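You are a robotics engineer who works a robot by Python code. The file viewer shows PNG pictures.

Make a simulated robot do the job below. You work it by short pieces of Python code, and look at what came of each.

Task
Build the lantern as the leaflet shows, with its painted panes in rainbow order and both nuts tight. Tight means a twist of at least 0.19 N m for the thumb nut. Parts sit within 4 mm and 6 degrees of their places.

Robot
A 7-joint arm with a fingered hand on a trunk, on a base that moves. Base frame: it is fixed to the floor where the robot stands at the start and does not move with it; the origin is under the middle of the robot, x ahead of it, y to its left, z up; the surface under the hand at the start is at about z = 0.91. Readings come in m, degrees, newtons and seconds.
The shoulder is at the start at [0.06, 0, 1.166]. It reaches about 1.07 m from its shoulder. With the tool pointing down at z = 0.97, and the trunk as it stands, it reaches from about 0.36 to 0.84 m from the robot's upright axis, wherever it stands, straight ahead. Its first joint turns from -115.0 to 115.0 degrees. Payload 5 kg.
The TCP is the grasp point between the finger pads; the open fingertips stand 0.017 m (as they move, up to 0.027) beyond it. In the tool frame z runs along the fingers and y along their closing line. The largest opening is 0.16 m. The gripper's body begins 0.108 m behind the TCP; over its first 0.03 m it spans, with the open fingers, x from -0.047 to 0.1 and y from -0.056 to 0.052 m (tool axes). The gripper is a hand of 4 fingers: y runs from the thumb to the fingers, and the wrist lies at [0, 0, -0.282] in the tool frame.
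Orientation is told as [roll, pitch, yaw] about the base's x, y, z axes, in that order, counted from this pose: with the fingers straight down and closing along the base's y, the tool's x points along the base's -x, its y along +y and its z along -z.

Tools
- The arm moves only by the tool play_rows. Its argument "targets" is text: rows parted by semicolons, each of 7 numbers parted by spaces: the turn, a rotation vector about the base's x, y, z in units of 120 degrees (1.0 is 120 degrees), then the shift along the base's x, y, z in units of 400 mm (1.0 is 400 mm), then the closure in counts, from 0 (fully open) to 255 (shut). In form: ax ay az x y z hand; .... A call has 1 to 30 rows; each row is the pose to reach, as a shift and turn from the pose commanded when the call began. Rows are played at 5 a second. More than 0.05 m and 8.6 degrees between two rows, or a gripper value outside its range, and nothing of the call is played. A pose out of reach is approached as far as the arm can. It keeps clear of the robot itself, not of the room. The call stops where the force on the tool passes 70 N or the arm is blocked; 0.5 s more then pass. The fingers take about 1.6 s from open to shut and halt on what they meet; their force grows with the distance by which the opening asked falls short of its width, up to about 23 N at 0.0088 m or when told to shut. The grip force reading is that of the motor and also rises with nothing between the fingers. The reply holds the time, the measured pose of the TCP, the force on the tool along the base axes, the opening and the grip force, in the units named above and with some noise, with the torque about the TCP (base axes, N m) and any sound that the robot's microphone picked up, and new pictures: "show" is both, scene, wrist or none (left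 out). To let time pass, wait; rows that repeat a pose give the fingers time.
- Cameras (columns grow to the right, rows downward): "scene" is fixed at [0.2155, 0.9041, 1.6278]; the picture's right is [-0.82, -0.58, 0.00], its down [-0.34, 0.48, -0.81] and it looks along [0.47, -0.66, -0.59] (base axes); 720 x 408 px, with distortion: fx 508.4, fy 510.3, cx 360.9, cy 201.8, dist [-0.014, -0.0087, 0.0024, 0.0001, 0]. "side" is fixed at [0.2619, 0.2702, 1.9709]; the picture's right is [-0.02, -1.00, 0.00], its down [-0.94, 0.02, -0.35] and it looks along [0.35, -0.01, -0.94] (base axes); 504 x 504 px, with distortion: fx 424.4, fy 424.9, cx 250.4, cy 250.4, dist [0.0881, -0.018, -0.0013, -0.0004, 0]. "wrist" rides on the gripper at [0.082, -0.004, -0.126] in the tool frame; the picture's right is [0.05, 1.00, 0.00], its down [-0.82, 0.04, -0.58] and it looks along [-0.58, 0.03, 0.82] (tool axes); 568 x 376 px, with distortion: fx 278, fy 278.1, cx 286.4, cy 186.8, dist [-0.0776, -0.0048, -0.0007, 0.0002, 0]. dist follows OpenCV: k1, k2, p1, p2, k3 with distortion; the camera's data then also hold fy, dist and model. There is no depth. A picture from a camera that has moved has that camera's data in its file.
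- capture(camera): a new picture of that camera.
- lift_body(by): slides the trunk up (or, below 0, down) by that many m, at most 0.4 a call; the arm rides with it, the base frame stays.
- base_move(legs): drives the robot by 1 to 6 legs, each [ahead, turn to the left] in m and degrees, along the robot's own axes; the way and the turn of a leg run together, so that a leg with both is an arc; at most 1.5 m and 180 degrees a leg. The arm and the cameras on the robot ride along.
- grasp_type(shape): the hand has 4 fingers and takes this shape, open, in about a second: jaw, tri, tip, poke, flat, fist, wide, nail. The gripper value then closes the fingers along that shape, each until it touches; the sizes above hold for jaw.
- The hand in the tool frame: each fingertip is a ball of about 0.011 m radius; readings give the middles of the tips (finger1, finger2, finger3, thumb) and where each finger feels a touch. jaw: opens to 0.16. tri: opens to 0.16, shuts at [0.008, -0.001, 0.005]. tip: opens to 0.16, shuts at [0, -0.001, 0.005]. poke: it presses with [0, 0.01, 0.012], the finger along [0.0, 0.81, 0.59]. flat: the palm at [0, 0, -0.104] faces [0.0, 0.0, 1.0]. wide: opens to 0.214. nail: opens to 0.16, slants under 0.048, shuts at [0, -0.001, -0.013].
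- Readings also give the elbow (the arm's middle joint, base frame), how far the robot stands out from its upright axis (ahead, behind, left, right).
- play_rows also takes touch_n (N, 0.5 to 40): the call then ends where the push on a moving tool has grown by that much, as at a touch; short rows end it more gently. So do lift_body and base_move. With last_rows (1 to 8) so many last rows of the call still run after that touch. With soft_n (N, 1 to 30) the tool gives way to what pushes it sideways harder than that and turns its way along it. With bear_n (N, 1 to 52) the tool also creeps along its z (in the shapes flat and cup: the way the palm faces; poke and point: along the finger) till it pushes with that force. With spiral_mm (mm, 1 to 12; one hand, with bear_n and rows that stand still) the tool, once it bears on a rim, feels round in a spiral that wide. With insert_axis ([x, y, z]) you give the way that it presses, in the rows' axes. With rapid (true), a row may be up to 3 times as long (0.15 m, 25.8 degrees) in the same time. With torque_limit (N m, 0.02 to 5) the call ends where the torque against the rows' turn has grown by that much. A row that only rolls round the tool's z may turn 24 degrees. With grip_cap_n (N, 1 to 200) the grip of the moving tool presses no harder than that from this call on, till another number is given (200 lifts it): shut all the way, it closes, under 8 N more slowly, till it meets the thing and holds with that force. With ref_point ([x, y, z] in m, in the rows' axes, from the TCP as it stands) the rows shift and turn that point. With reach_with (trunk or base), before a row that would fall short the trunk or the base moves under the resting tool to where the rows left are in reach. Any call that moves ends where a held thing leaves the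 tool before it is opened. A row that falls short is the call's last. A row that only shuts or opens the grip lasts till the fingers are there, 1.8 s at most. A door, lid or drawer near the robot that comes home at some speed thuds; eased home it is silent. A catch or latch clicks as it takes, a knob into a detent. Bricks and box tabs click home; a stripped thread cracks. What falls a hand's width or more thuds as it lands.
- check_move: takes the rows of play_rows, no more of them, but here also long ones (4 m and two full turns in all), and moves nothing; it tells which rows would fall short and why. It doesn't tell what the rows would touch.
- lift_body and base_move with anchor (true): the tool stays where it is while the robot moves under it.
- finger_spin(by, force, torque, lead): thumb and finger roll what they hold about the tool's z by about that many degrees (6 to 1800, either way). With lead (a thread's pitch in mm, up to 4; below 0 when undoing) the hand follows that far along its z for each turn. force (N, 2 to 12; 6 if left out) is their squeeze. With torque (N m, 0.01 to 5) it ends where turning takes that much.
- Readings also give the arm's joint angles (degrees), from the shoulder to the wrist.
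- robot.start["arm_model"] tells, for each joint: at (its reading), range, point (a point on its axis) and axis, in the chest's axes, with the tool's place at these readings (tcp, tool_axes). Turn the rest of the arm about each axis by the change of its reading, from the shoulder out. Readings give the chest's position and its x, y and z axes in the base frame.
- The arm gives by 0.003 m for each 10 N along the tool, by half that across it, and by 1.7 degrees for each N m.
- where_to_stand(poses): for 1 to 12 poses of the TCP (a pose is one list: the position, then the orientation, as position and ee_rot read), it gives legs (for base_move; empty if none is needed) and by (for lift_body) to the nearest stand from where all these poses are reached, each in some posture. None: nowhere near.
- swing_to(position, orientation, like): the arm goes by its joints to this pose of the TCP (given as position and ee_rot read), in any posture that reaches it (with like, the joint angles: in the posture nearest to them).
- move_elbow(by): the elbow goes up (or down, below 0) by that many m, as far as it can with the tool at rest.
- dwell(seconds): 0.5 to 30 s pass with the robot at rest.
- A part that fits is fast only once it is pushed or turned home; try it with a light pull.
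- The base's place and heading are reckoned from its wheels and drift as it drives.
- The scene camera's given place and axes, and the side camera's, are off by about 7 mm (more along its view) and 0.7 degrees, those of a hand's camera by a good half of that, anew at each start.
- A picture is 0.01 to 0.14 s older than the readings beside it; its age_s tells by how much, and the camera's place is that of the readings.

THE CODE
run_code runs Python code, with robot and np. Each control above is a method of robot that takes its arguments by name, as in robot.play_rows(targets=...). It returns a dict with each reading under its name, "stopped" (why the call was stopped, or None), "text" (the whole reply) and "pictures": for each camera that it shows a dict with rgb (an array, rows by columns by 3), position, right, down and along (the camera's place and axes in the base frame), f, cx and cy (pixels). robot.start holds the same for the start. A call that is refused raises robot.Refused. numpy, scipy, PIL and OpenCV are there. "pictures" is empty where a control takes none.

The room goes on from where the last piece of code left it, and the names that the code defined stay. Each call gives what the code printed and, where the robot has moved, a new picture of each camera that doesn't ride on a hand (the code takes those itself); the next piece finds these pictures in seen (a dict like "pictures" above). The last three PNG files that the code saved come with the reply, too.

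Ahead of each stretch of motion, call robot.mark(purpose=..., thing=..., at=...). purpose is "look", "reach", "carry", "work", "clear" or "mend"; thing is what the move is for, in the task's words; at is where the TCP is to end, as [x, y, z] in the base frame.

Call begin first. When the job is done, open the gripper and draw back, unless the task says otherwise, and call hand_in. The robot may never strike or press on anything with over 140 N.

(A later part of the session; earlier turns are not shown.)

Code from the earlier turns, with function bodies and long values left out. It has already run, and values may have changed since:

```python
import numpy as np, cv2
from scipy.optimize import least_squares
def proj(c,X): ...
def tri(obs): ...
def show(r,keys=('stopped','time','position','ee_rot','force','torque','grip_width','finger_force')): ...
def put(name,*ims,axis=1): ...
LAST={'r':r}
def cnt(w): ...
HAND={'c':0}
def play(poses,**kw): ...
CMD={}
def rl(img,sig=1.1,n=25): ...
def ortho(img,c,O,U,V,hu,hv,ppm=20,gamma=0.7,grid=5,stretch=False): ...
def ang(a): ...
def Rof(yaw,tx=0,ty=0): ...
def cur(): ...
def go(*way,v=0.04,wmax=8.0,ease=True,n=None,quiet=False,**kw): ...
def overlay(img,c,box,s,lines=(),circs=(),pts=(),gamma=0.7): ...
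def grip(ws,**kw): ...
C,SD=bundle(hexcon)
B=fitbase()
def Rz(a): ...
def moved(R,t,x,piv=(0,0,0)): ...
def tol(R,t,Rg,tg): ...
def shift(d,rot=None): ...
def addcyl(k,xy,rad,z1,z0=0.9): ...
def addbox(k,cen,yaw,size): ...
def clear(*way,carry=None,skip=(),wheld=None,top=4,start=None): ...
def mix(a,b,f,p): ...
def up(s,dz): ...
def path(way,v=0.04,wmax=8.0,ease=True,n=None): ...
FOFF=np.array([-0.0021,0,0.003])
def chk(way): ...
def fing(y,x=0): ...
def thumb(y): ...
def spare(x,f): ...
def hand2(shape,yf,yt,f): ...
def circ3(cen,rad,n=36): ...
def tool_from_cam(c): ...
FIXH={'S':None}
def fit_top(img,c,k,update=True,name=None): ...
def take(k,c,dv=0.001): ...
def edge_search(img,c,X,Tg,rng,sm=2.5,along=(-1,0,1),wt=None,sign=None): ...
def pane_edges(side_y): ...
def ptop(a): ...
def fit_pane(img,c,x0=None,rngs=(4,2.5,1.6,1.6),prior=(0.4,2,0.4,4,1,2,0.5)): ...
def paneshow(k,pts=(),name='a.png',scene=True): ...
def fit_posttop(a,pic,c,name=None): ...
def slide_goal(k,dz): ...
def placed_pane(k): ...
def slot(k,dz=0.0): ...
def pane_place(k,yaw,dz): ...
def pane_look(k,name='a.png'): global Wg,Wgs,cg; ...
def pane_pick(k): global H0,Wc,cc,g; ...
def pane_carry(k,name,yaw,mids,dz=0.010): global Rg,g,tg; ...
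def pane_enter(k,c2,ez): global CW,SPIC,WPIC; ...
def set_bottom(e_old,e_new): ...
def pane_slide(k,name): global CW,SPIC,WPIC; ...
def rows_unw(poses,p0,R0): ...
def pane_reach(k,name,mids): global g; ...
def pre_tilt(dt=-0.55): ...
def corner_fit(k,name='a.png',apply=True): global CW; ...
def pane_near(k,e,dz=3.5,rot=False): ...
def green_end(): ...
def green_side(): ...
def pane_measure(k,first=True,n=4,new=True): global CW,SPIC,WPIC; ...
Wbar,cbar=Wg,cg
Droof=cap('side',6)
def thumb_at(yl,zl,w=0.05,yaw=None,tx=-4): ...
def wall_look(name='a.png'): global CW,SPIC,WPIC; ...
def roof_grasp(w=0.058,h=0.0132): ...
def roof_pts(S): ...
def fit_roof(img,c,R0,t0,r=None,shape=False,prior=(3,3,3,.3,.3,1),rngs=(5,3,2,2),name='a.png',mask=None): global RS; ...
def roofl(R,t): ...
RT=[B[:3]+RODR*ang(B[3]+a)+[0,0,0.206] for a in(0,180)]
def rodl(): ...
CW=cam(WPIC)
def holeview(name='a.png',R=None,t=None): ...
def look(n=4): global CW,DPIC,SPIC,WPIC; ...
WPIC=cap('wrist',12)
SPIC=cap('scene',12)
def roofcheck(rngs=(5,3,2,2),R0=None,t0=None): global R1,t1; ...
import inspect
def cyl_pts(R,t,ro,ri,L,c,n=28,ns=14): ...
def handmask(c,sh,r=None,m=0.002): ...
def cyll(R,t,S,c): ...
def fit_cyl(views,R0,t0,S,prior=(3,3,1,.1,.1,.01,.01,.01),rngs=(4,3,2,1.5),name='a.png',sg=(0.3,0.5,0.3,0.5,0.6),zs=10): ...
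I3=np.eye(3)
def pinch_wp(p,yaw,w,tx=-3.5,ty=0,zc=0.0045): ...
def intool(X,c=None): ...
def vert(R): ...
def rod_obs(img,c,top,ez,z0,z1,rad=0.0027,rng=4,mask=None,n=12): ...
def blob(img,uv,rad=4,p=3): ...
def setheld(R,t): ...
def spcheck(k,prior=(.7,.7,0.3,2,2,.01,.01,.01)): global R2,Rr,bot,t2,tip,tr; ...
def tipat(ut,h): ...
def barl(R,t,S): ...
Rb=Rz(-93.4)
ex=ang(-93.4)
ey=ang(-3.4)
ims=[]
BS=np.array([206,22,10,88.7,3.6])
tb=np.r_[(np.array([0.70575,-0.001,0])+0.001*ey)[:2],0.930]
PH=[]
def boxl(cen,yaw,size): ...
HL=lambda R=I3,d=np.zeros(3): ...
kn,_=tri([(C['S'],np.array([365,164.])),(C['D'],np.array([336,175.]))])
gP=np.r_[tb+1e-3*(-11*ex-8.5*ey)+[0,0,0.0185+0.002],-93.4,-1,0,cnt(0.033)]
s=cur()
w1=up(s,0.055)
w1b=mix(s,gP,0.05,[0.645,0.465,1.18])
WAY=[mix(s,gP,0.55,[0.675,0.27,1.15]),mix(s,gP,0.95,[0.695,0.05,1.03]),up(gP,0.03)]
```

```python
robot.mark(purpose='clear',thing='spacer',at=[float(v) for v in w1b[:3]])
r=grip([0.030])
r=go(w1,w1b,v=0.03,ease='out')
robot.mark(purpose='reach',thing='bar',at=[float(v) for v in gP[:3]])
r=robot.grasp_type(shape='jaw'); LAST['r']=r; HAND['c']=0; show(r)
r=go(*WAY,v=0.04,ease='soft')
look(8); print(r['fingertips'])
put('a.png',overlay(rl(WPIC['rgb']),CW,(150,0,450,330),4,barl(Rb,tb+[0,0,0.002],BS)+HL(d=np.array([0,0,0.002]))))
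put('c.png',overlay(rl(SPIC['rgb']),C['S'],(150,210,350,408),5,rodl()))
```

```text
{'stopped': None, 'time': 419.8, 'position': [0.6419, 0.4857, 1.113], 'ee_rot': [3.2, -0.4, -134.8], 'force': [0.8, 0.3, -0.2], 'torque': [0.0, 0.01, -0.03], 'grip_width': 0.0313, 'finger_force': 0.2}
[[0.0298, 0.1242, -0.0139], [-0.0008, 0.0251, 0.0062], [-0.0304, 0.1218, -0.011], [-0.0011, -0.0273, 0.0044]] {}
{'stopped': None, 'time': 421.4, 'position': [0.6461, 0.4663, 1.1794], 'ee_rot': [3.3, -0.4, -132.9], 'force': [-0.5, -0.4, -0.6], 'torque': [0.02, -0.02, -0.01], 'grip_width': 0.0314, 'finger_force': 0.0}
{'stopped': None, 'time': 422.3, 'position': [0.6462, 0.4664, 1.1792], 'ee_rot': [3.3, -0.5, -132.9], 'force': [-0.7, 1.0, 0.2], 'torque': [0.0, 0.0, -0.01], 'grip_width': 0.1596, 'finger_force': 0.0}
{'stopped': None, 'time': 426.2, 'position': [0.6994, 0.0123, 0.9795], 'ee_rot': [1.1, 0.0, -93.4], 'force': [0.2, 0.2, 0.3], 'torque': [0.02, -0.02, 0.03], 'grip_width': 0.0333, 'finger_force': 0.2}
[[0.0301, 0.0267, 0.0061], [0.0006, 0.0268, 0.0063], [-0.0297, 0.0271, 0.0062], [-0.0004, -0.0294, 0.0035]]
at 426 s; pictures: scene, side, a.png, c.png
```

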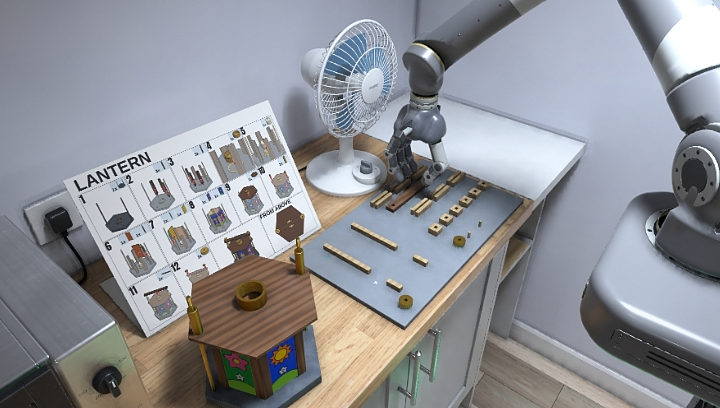

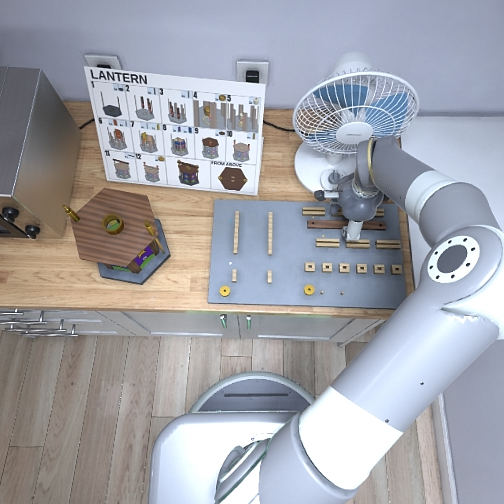

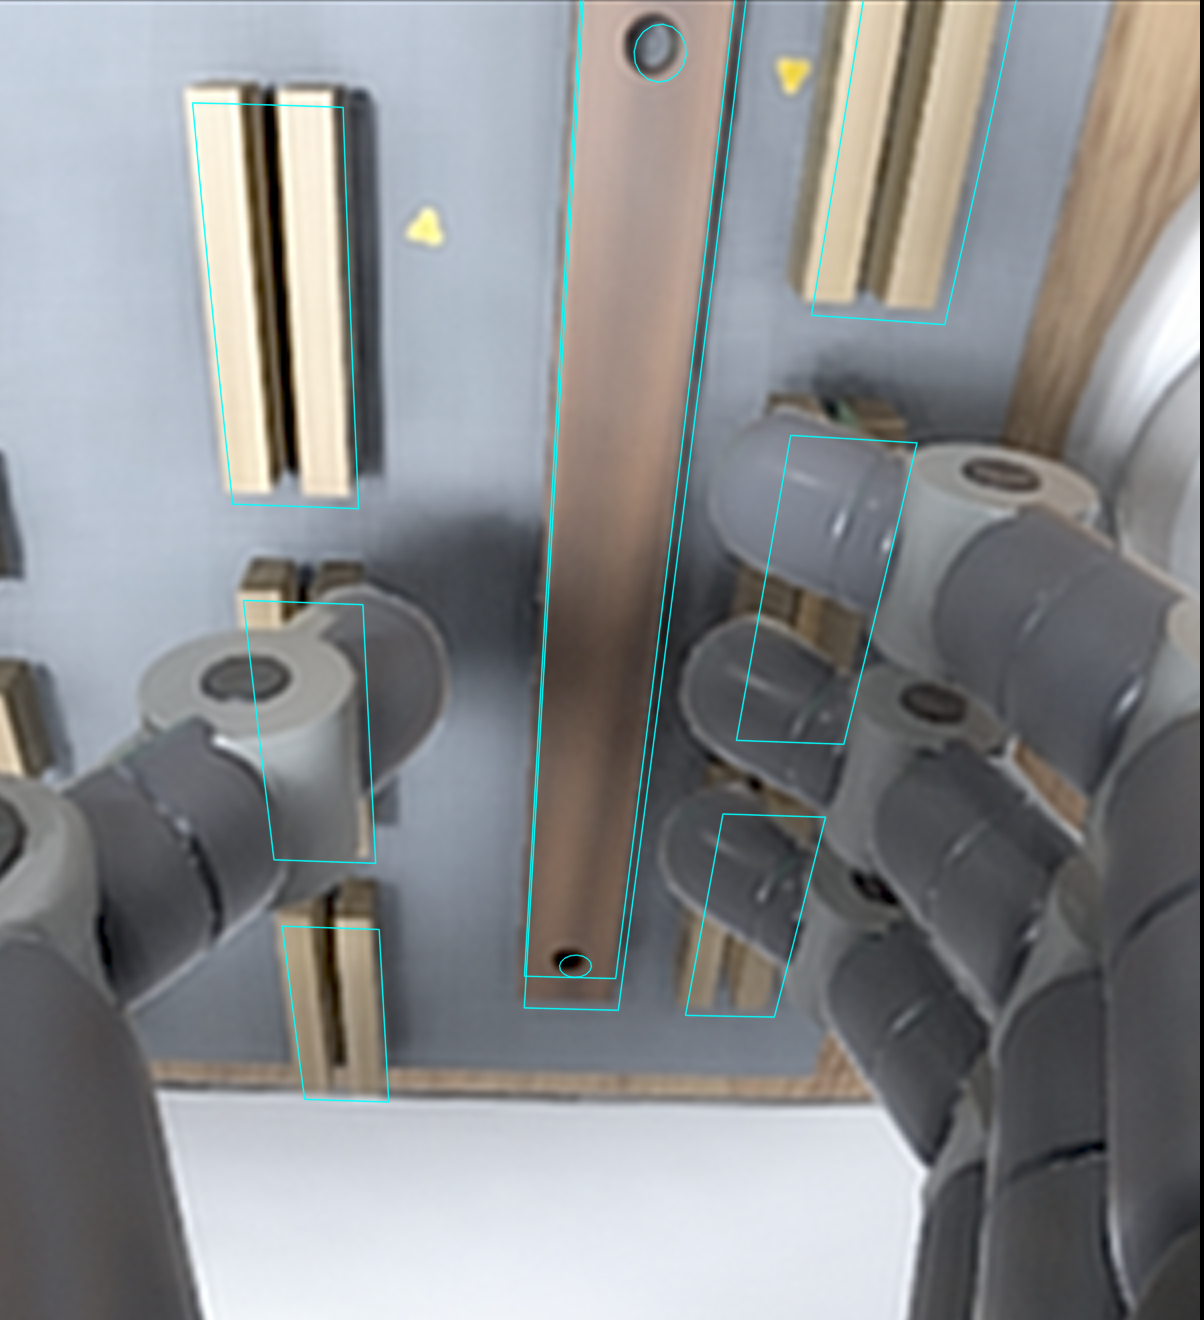

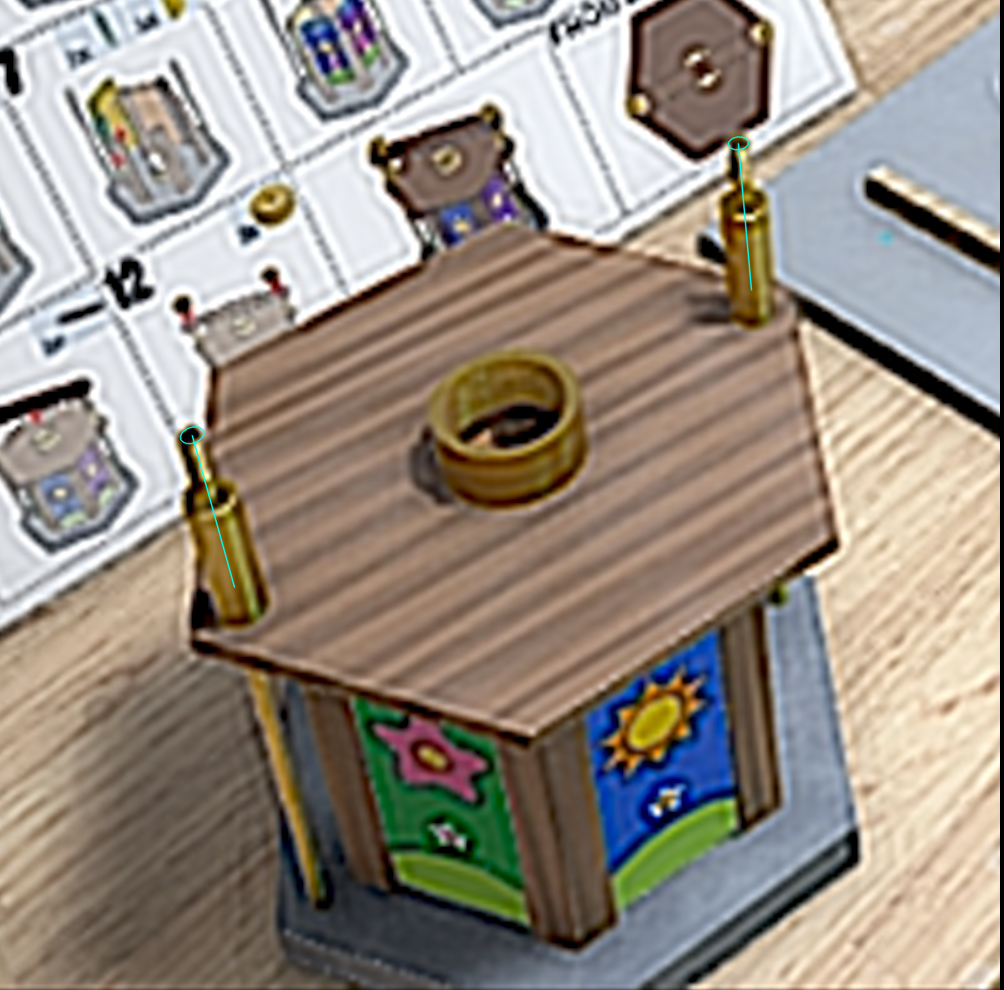

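```python
def bar_pts(S,cl):
    L,W,H,hx,hr=np.array(S)*1e-3; X=[];T=[];K=[]
    s=np.linspace(-0.47,0.47,40)*L
    for sg in(-1,1):
        z=-H if cl[1]*sg>W/2+0.004 else 0
        X+=[(a,sg*W/2,z) for a in s]; T+=[(1,0,0)]*len(s); K+=[0]*len(s)
        z=-H if cl[0]*sg>L/2 else 0
        X+=[(sg*L/2,b,z) for b in np.linspace(-.35,.35,6)*W]; T+=[(0,1,0)]*6; K+=[1]*6
        for a in np.arange(14)*2*np.pi/14: X.append((sg*hx+hr*np.cos(a),hr*np.sin(a),0)); T.append((-np.sin(a),np.cos(a),0)); K.append(2)
    return np.array(X,float),np.array(T,float),np.array(K)
def fit_bar(img,c,R0,t0,prior=(3,3,2,.3,.3,1),shape=(.001,)*5,rngs=(5,3,2,1.5),name='a.png',mask=None,box=(220,0,400,290)):
    global BS
    sh=img.shape; mask=handmask(c,sh,m=0.002) if mask is None else mask; x=np.zeros(11); pr=np.r_[prior,shape]; cl=R0.T@(c['t']-t0); S0=BS.copy()
    def G(x): R,t=moved(R0,t0,x); Xl,Tl,K=bar_pts(S0+x[6:],cl); return Xl@R.T+t,Tl@R.T,K
    for rng in rngs:
        X,T,K=G(x); u0=proj(c,X); Y=(X-c['t'])@c['R']; vis=(Y[:,2]>0.02)&(u0[:,0]>5)&(u0[:,1]>2.5)&(u0[:,0]<sh[1]-6)&(u0[:,1]<sh[0]-6)
        vis&=~mask[np.clip(u0[:,1],0,sh[0]-1).astype(int),np.clip(u0[:,0],0,sh[1]-1).astype(int)]
        uv,n,ok=edge_search(img,c,X[vis],T[vis],min(rng,99),along=(-0.5,0,0.5)); sg=np.array([0.4,0.3,0.4])[K[vis]]
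        err=lambda x:((proj(c,G(x)[0][vis])-uv)*n).sum(1)
        def f(x,rob): e=(err(x)/sg)[ok]; return np.r_[np.sign(e)*rob*np.sqrt(np.log1p((e/rob)**2)),x/pr]
        s_=least_squares(f,x,args=(1.5 if rng<2.5 else 5,)); x=s_.x
    e=err(x); R,t=moved(R0,t0,x); BS=S0+x[6:]; print('bar fit',x.round(2),'sd',np.sqrt(np.diag(np.linalg.inv(s_.jac.T@s_.jac)))[:6].round(2),'n',ok.sum(),'med %.2f'%np.median(np.abs(e[ok])))
    if name:
        o=overlay(rl(img),c,box,4,barl(R,t,BS)).copy()
        for u,ee in zip(uv[ok],e[ok]): cv2.circle(o,tuple(int(v) for v in (u-box[:2]+0.5)*4),2,(0,255,0) if abs(ee)<0.6 else (255,0,0),-1)
        put(name,o)
    return R,t
BS=BS.astype(float)
Rb1,tb1=fit_bar(WPIC['rgb'],CW,Rb,tb+[-0.001,0.002,0.002],prior=(3,3,3,.15,.15,1),shape=(3,1,.01,.01,.5)); print(BS,tb1,tol(Rb1,tb1,Rb,tb))
ex1,ey1,ez1=Rb1.T
put('b.png',ortho(rl(WPIC['rgb']),CW,tb1-0.03*ex1+0.002*ez1,ey1,-ex1,70,70,ppm=7,grid=10),ortho(rl(WPIC['rgb']),CW,tb1-0.03*ex1-0.010*ez1,ey1,-ex1,70,70,ppm=7,grid=10))
def tips_in(R,t,r=None):
    p,Rt=tool_from_cam(CW); return ((np.array((r or LAST['r'])['fingertips'])+FOFF)@Rt.T+p-t)@R*1e3
print(tips_in(Rb1,tb1).round(1)); print((Rb1.T@(CW['t']-tb1)*1e3).round(1))
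```

```text
bar fit [ 1.01 -0.2  -1.35 -0.02  0.03 -0.16 -0.89 -0.35  0.   -0.    0.06] sd [0.09 0.06 0.39 0.15 0.15 0.04] n 108 med 0.26
[205.1078  21.6515  10.      88.7      3.6646] [ 0.7055 -0.0001  0.9306] [-0.926  -1.3155  0.6473 -0.0201  0.0257 -0.1551]
[[-40.2  19.2  40.4]
 [-10.7  19.4  40.1]
 [ 19.6  19.8  40.1]
 [ -9.4 -36.9  41.9]]
[-94.2 -17.  177.2]
at 426 s; pictures: a.png, b.png
```

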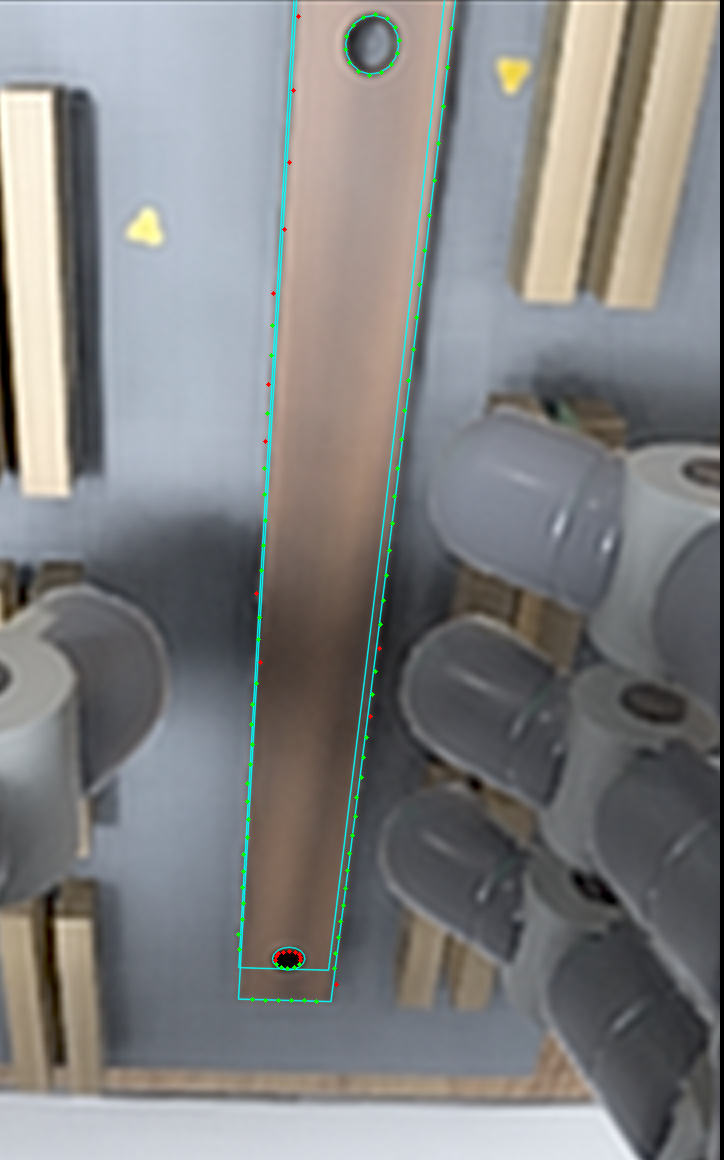

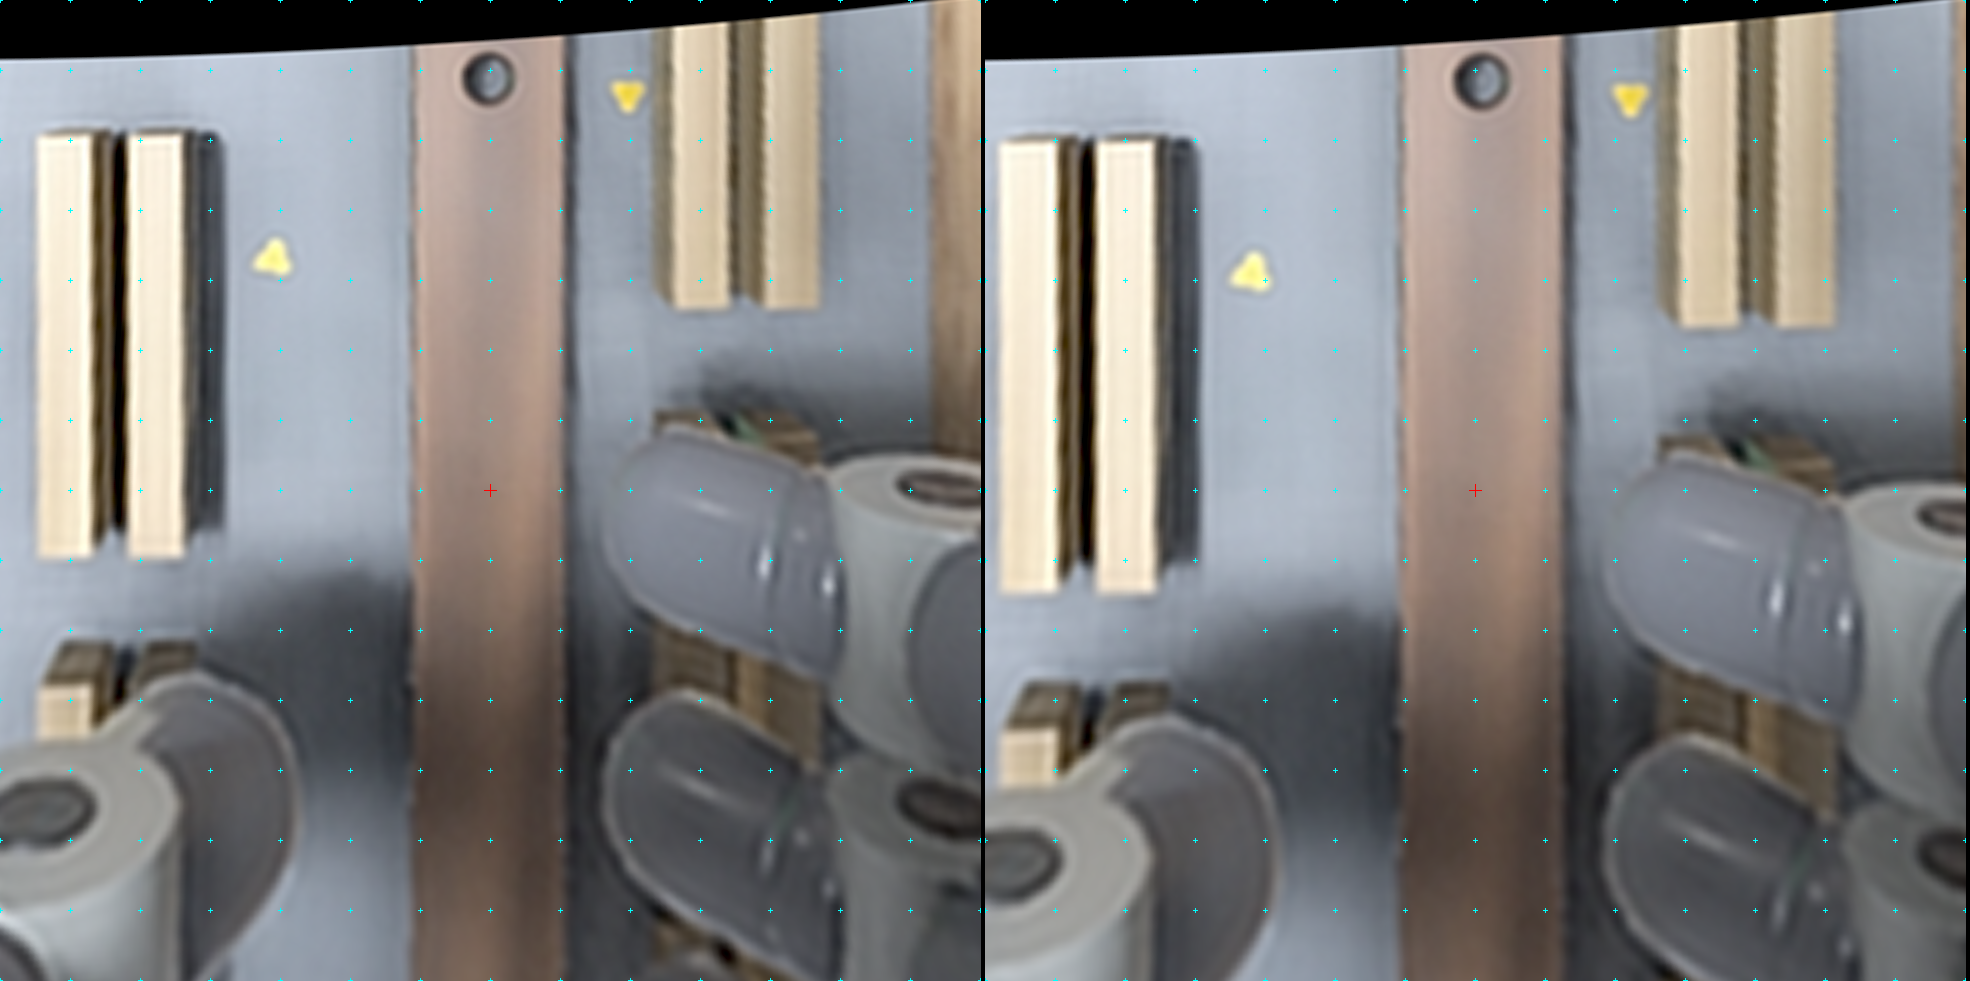

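```python
g=shift(Rb1@[-0.0015,-0.0008,0]+[0,0,-0.0313],[-0.15,0,0])
rows=path([cur(),up(g,0.012)],n=4)+[(g[:3]+[0,0,d*1e-3],Rof(*g[3:6]),g[6]) for d in(8,5,3,1.5,0)]
r=play(rows,touch_n=2); show(r); print(r['touch'])
look(8)
Rb2,tb2=fit_bar(WPIC['rgb'],CW,Rb1,tb1,prior=(2,2,2,.2,.2,1),name=None); print(tol(Rb2,tb2,Rb1,tb1).round(2)); print(tips_in(Rb2,tb2).round(1))
put('a.png',overlay(rl(WPIC['rgb']),CW,(150,0,450,330),4,barl(Rb2,tb2,BS)))
```

```text
{'stopped': None, 'time': 428.4, 'position': [0.6986, 0.0125, 0.9493], 'ee_rot': [1.1, 0.0, -93.4], 'force': [-0.8, -0.1, 1.4], 'torque': [-0.02, -0.03, 0.0], 'grip_width': 0.0333, 'finger_force': 0.1}
[None, [0.0, 0.0341, 0.0142], [-0.0292, 0.0338, 0.0142], None]
bar fit [-0.82 -0.59  1.07 -0.16  0.23  0.04 -0.    0.    0.   -0.   -0.  ] sd [0.08 0.05 0.27 0.19 0.14 0.04] n 97 med 0.25
[-0.82 -0.59  1.07 -0.16  0.23  0.04]
[[-41.7  18.8   9. ]
 [-12.2  19.    8.9]
 [ 18.1  19.3   9.1]
 [-11.1 -37.3  10.5]]
at 428 s; pictures: scene, side, a.png
```

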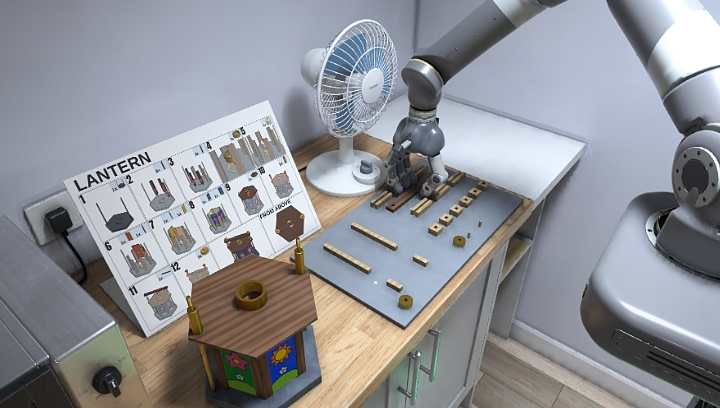

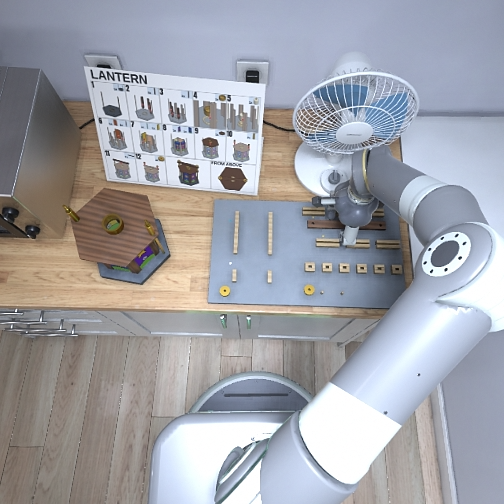

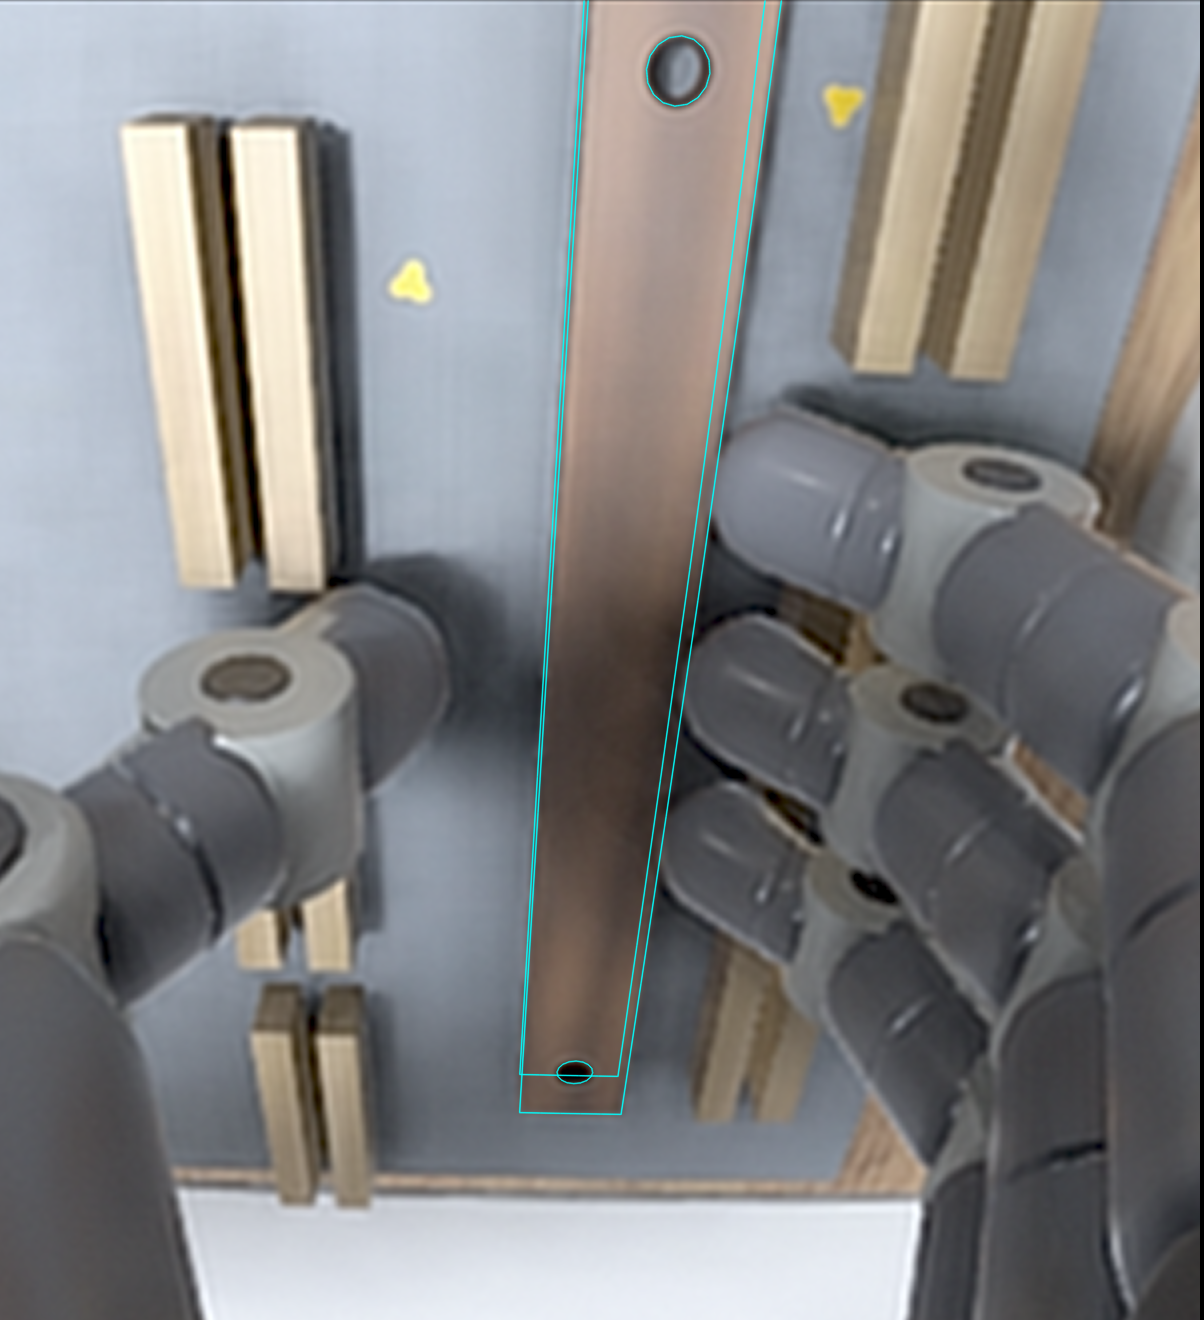

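```python
s=cur(); Rc=CMD['R']
rows=[(s[:3]+Rb2@[0,du*1e-3,0]+[0,0,-dz*1e-3],Rc,cnt(w)) for du,dz,w in((-0.3,0.3,0.029),(-0.8,1.0,0.025),(-1.3,1.6,0.020),(-1.5,1.8,0.016))]
r=play(rows,grip_cap_n=8); show(r); print(r['touch'])
look(8)
Rb3,tb3=fit_bar(WPIC['rgb'],CW,Rb2,tb2-0.008*Rb2[:,1],prior=(2,5,2,.2,.2,2),rngs=(12,6,3,2,1.5),name=None); print(tol(Rb3,tb3,Rb2,tb2).round(2)); print(tips_in(Rb3,tb3).round(1)); print(tips_in(Rb2,tb2).round(1))
put('a.png',overlay(rl(WPIC['rgb']),CW,(150,0,450,330),4,barl(Rb3,tb3,BS)))
```

```text
{'stopped': None, 'time': 430.6, 'position': [0.6965, 0.0153, 0.9482], 'ee_rot': [1.1, 0.0, -93.4], 'force': [0.5, -0.3, 0.7], 'torque': [-0.01, 0.01, -0.01], 'grip_width': 0.0157, 'finger_force': 0.0}
[None, [-0.0005, 0.0158, 0.0163], None, None]
bar fit [ 1.52  4.15 -0.16  0.01  0.06  0.1  -0.    0.   -0.    0.    0.  ] sd [0.08 0.05 0.3  0.2  0.15 0.04] n 87 med 0.31
[ 1.52 -3.85 -0.16  0.01  0.06  0.1 ]
[[-41.8  13.9   8.1]
 [-11.8  13.6   7.1]
 [ 17.9  13.2   8.6]
 [-11.2 -24.6   8.8]]
[[-40.3  10.    8. ]
 [-10.3   9.7   7. ]
 [ 19.4   9.4   8.4]
 [ -9.6 -28.5   8.6]]
at 431 s; pictures: scene, side, a.png
```

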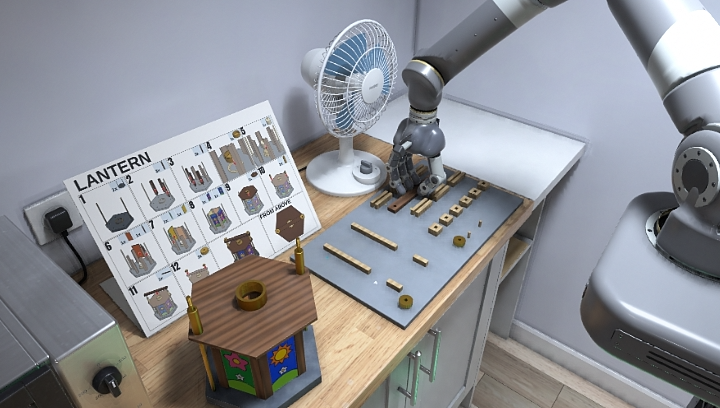

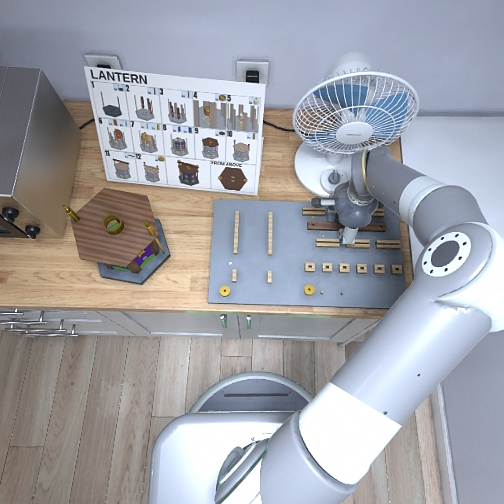

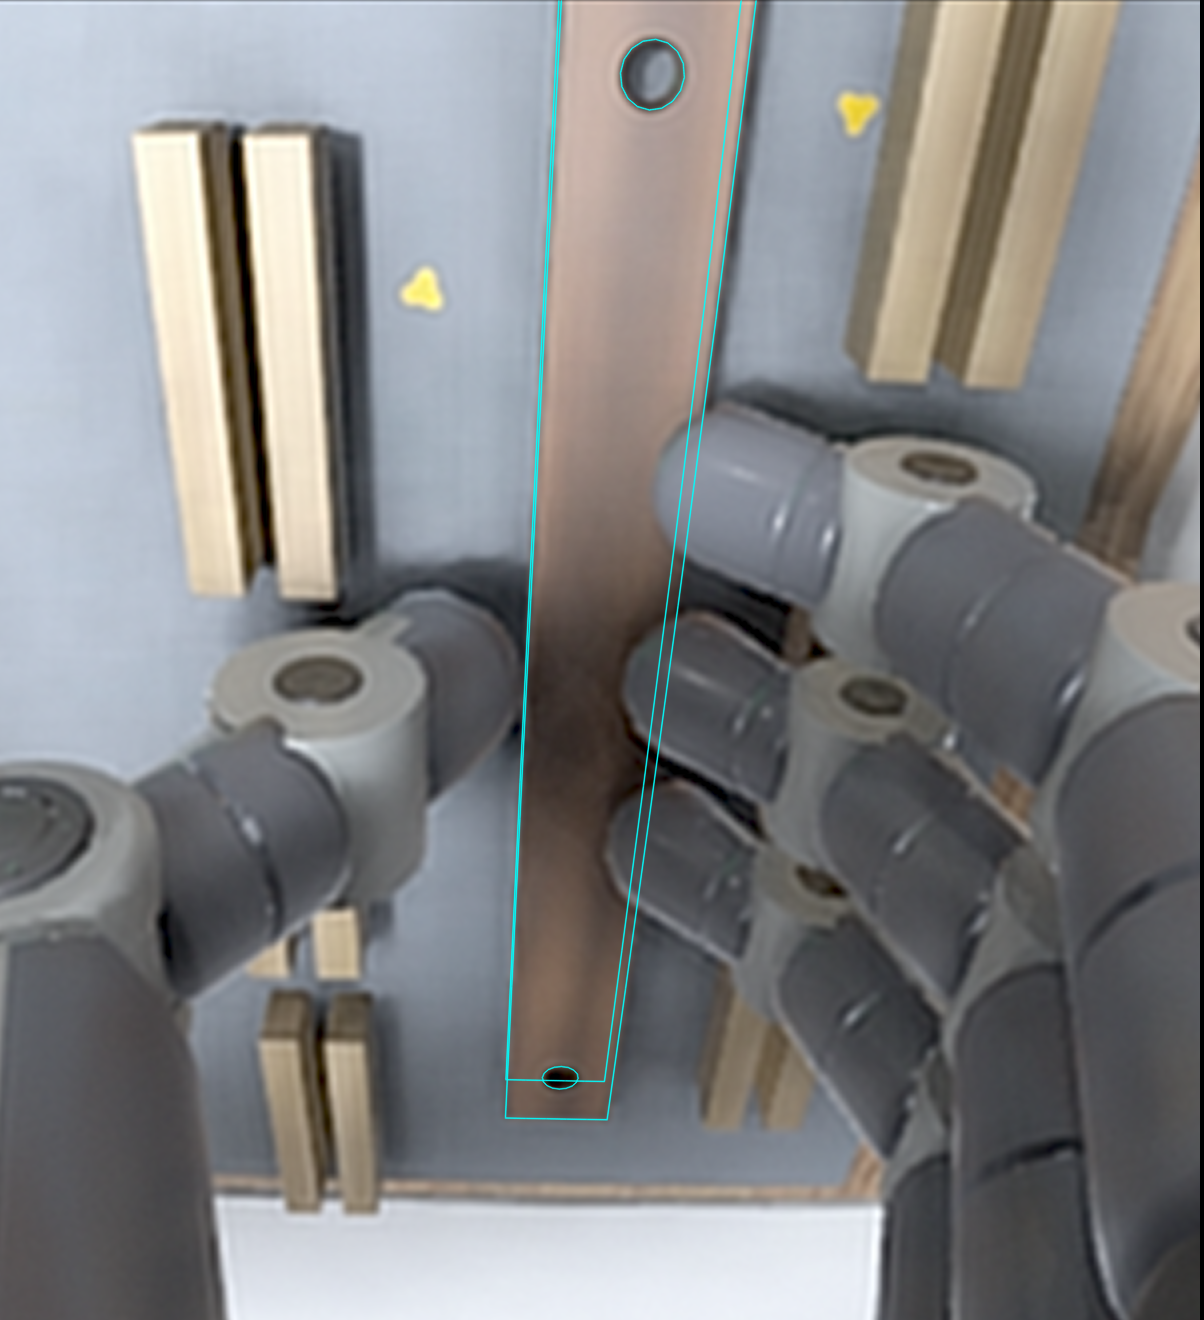

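```python
print(LAST['r']['fingertips'])
s=cur(); Rc=CMD['R']
rows=[(s[:3]+Rb2@[0,du*1e-3,0]+[0,0,-dz*1e-3],Rc,cnt(w)) for du,dz,w in((-1.2,0.5,0.0125),(-2.5,0.9,0.009))]
r=play(rows); show(r); print(r['touch'],r['fingertips'])
look(8)
Rb4,tb4=fit_bar(WPIC['rgb'],CW,Rb3,tb3-0.005*Rb3[:,1],prior=(2,5,2,.2,.2,2),rngs=(10,6,3,2,1.5),name=None); print(tol(Rb4,tb4,Rb2,tb2).round(2)); print(tips_in(Rb4,tb4).round(1))
ex1,ey1,ez1=Rb4.T
put('b.png',overlay(rl(WPIC['rgb']),CW,(150,0,450,330),3,barl(Rb4,tb4,BS)),ortho(rl(WPIC['rgb']),CW,tb4-0.03*ex1+0.003*ez1,ey1,-ex1,60,70,ppm=7,grid=10))
```

```text
[[0.0297, 0.0188, 0.0058], [-0.0003, 0.0184, 0.0069], [-0.03, 0.018, 0.0056], [-0.0008, -0.0198, 0.0044]]
{'stopped': None, 'time': 431.6, 'position': [0.6941, 0.0137, 0.9467], 'ee_rot': [1.2, 0.0, -93.4], 'force': [-0.2, -0.3, 1.3], 'torque': [0.02, -0.01, -0.01], 'grip_width': 0.0125, 'finger_force': 7.8}
[[0.0297, 0.0127, 0.015], [-0.0008, 0.0119, 0.0162], None, None] [[0.0305, 0.0148, 0.0044], [0.0003, 0.0149, 0.0049], [-0.0295, 0.0151, 0.0054], [0.0001, -0.013, 0.0022]]
bar fit [-1.45 -2.76 -0.4  -0.03 -0.16  0.08  0.   -0.    0.    0.    0.  ] sd [0.08 0.04 0.29 0.2  0.15 0.03] n 81 med 0.28
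[  0.08 -11.6   -0.56  -0.01  -0.1    0.18]
[[-41.9  15.    8.6]
 [-11.7  15.2   8.2]
 [ 18.1  15.5   7.7]
 [-11.5 -12.8  10.2]]
at 432 s; pictures: scene, side, b.png
```

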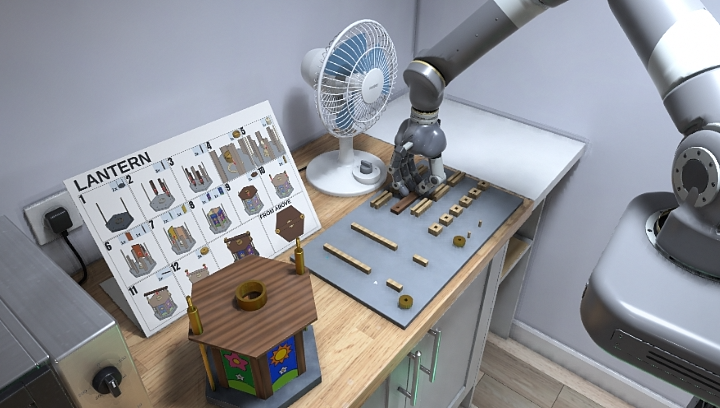

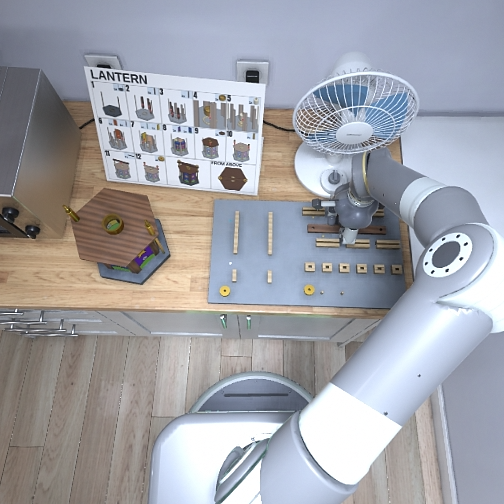

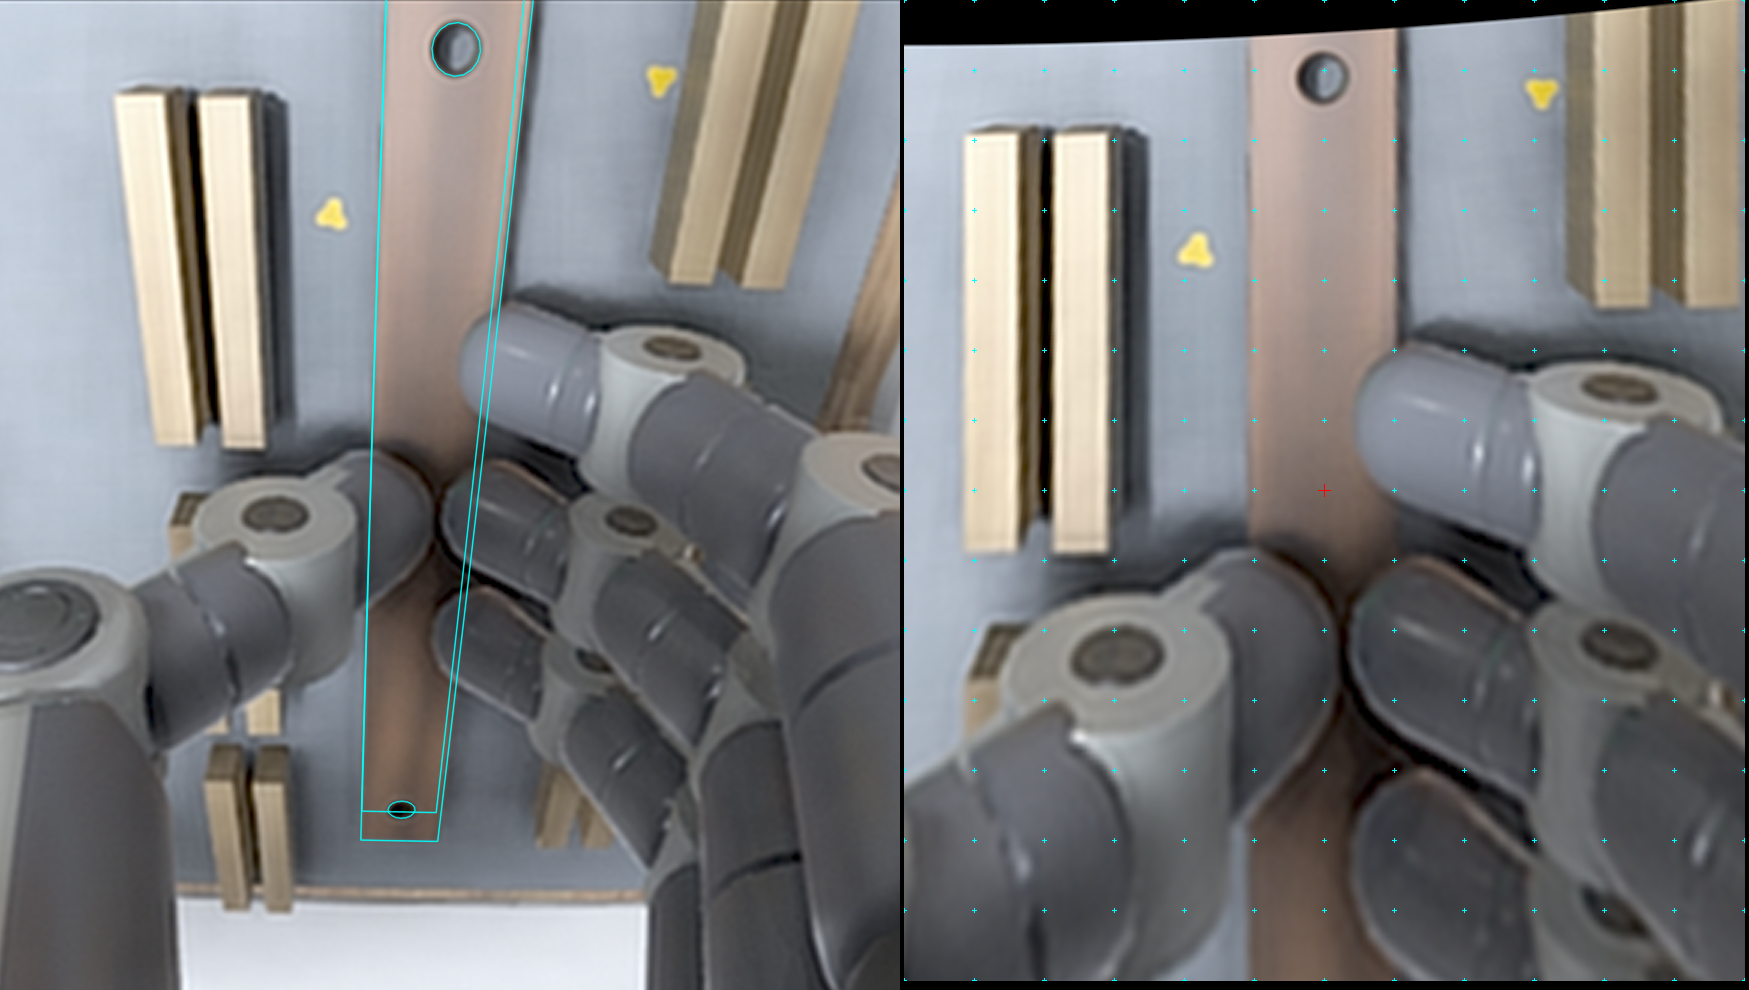

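```python
s=cur(); Rc=CMD['R']
rows=[(s[:3]+Rb4@[0,du*1e-3,0]+[0,0,-dz*1e-3],Rc,cnt(0.024)) for du,dz in((0.8,0),(1.3,1.5),(1.3,3.5),(1.3,5),(1.3,6.2),(1.3,7))]
r=play(rows,touch_n=2.5,grip_cap_n=200); show(r); print(r['touch'],r['fingertips'])
look(8)
Rb5,tb5=fit_bar(WPIC['rgb'],CW,Rb4,tb4,prior=(2,3,2,.2,.2,2),rngs=(6,3,2,1.5),name=None); print(tol(Rb5,tb5,Rb4,tb4).round(2)); print(tips_in(Rb5,tb5).round(1))
ex1,ey1,ez1=Rb5.T
put('b.png',overlay(rl(WPIC['rgb']),CW,(150,0,450,330),3,barl(Rb5,tb5,BS)),ortho(rl(WPIC['rgb']),CW,tb5-0.03*ex1+0.003*ez1,ey1,-ex1,60,70,ppm=7,grid=10))
```

```text
{'stopped': "stopped in row 6: the force on the tool changed by as much as was asked; the commanded pose now lies on the row's line, as far along as the tool got", 'time': 434.1, 'position': [0.6956, 0.0144, 0.9421], 'ee_rot': [1.2, 0.0, -93.4], 'force': [-1.3, -0.2, 0.5], 'torque': [-0.02, 0.01, 0.0], 'grip_width': 0.0233, 'finger_force': 0.1}
[None, [0.0002, 0.0377, 0.0064], [-0.03, 0.0374, 0.0065], [0.002, -0.0324, 0.0062]] [[0.0299, 0.0235, 0.007], [0.0002, 0.0216, 0.0059], [-0.03, 0.0213, 0.0064], [-0.0003, -0.0251, 0.0041]]
bar fit [ 2.01 -0.23 -0.73 -0.03 -0.18 -0.19  0.   -0.   -0.    0.    0.  ] sd [0.08 0.04 0.27 0.2  0.14 0.03] n 102 med 0.31
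[ 2.01 -0.23 -0.73 -0.03 -0.18 -0.19]
[[-41.5  24.7   1.3]
 [-11.8  22.8   2.3]
 [ 18.4  22.6   1.8]
 [-11.2 -23.9   3. ]]
at 434 s; pictures: scene, side, b.png
```

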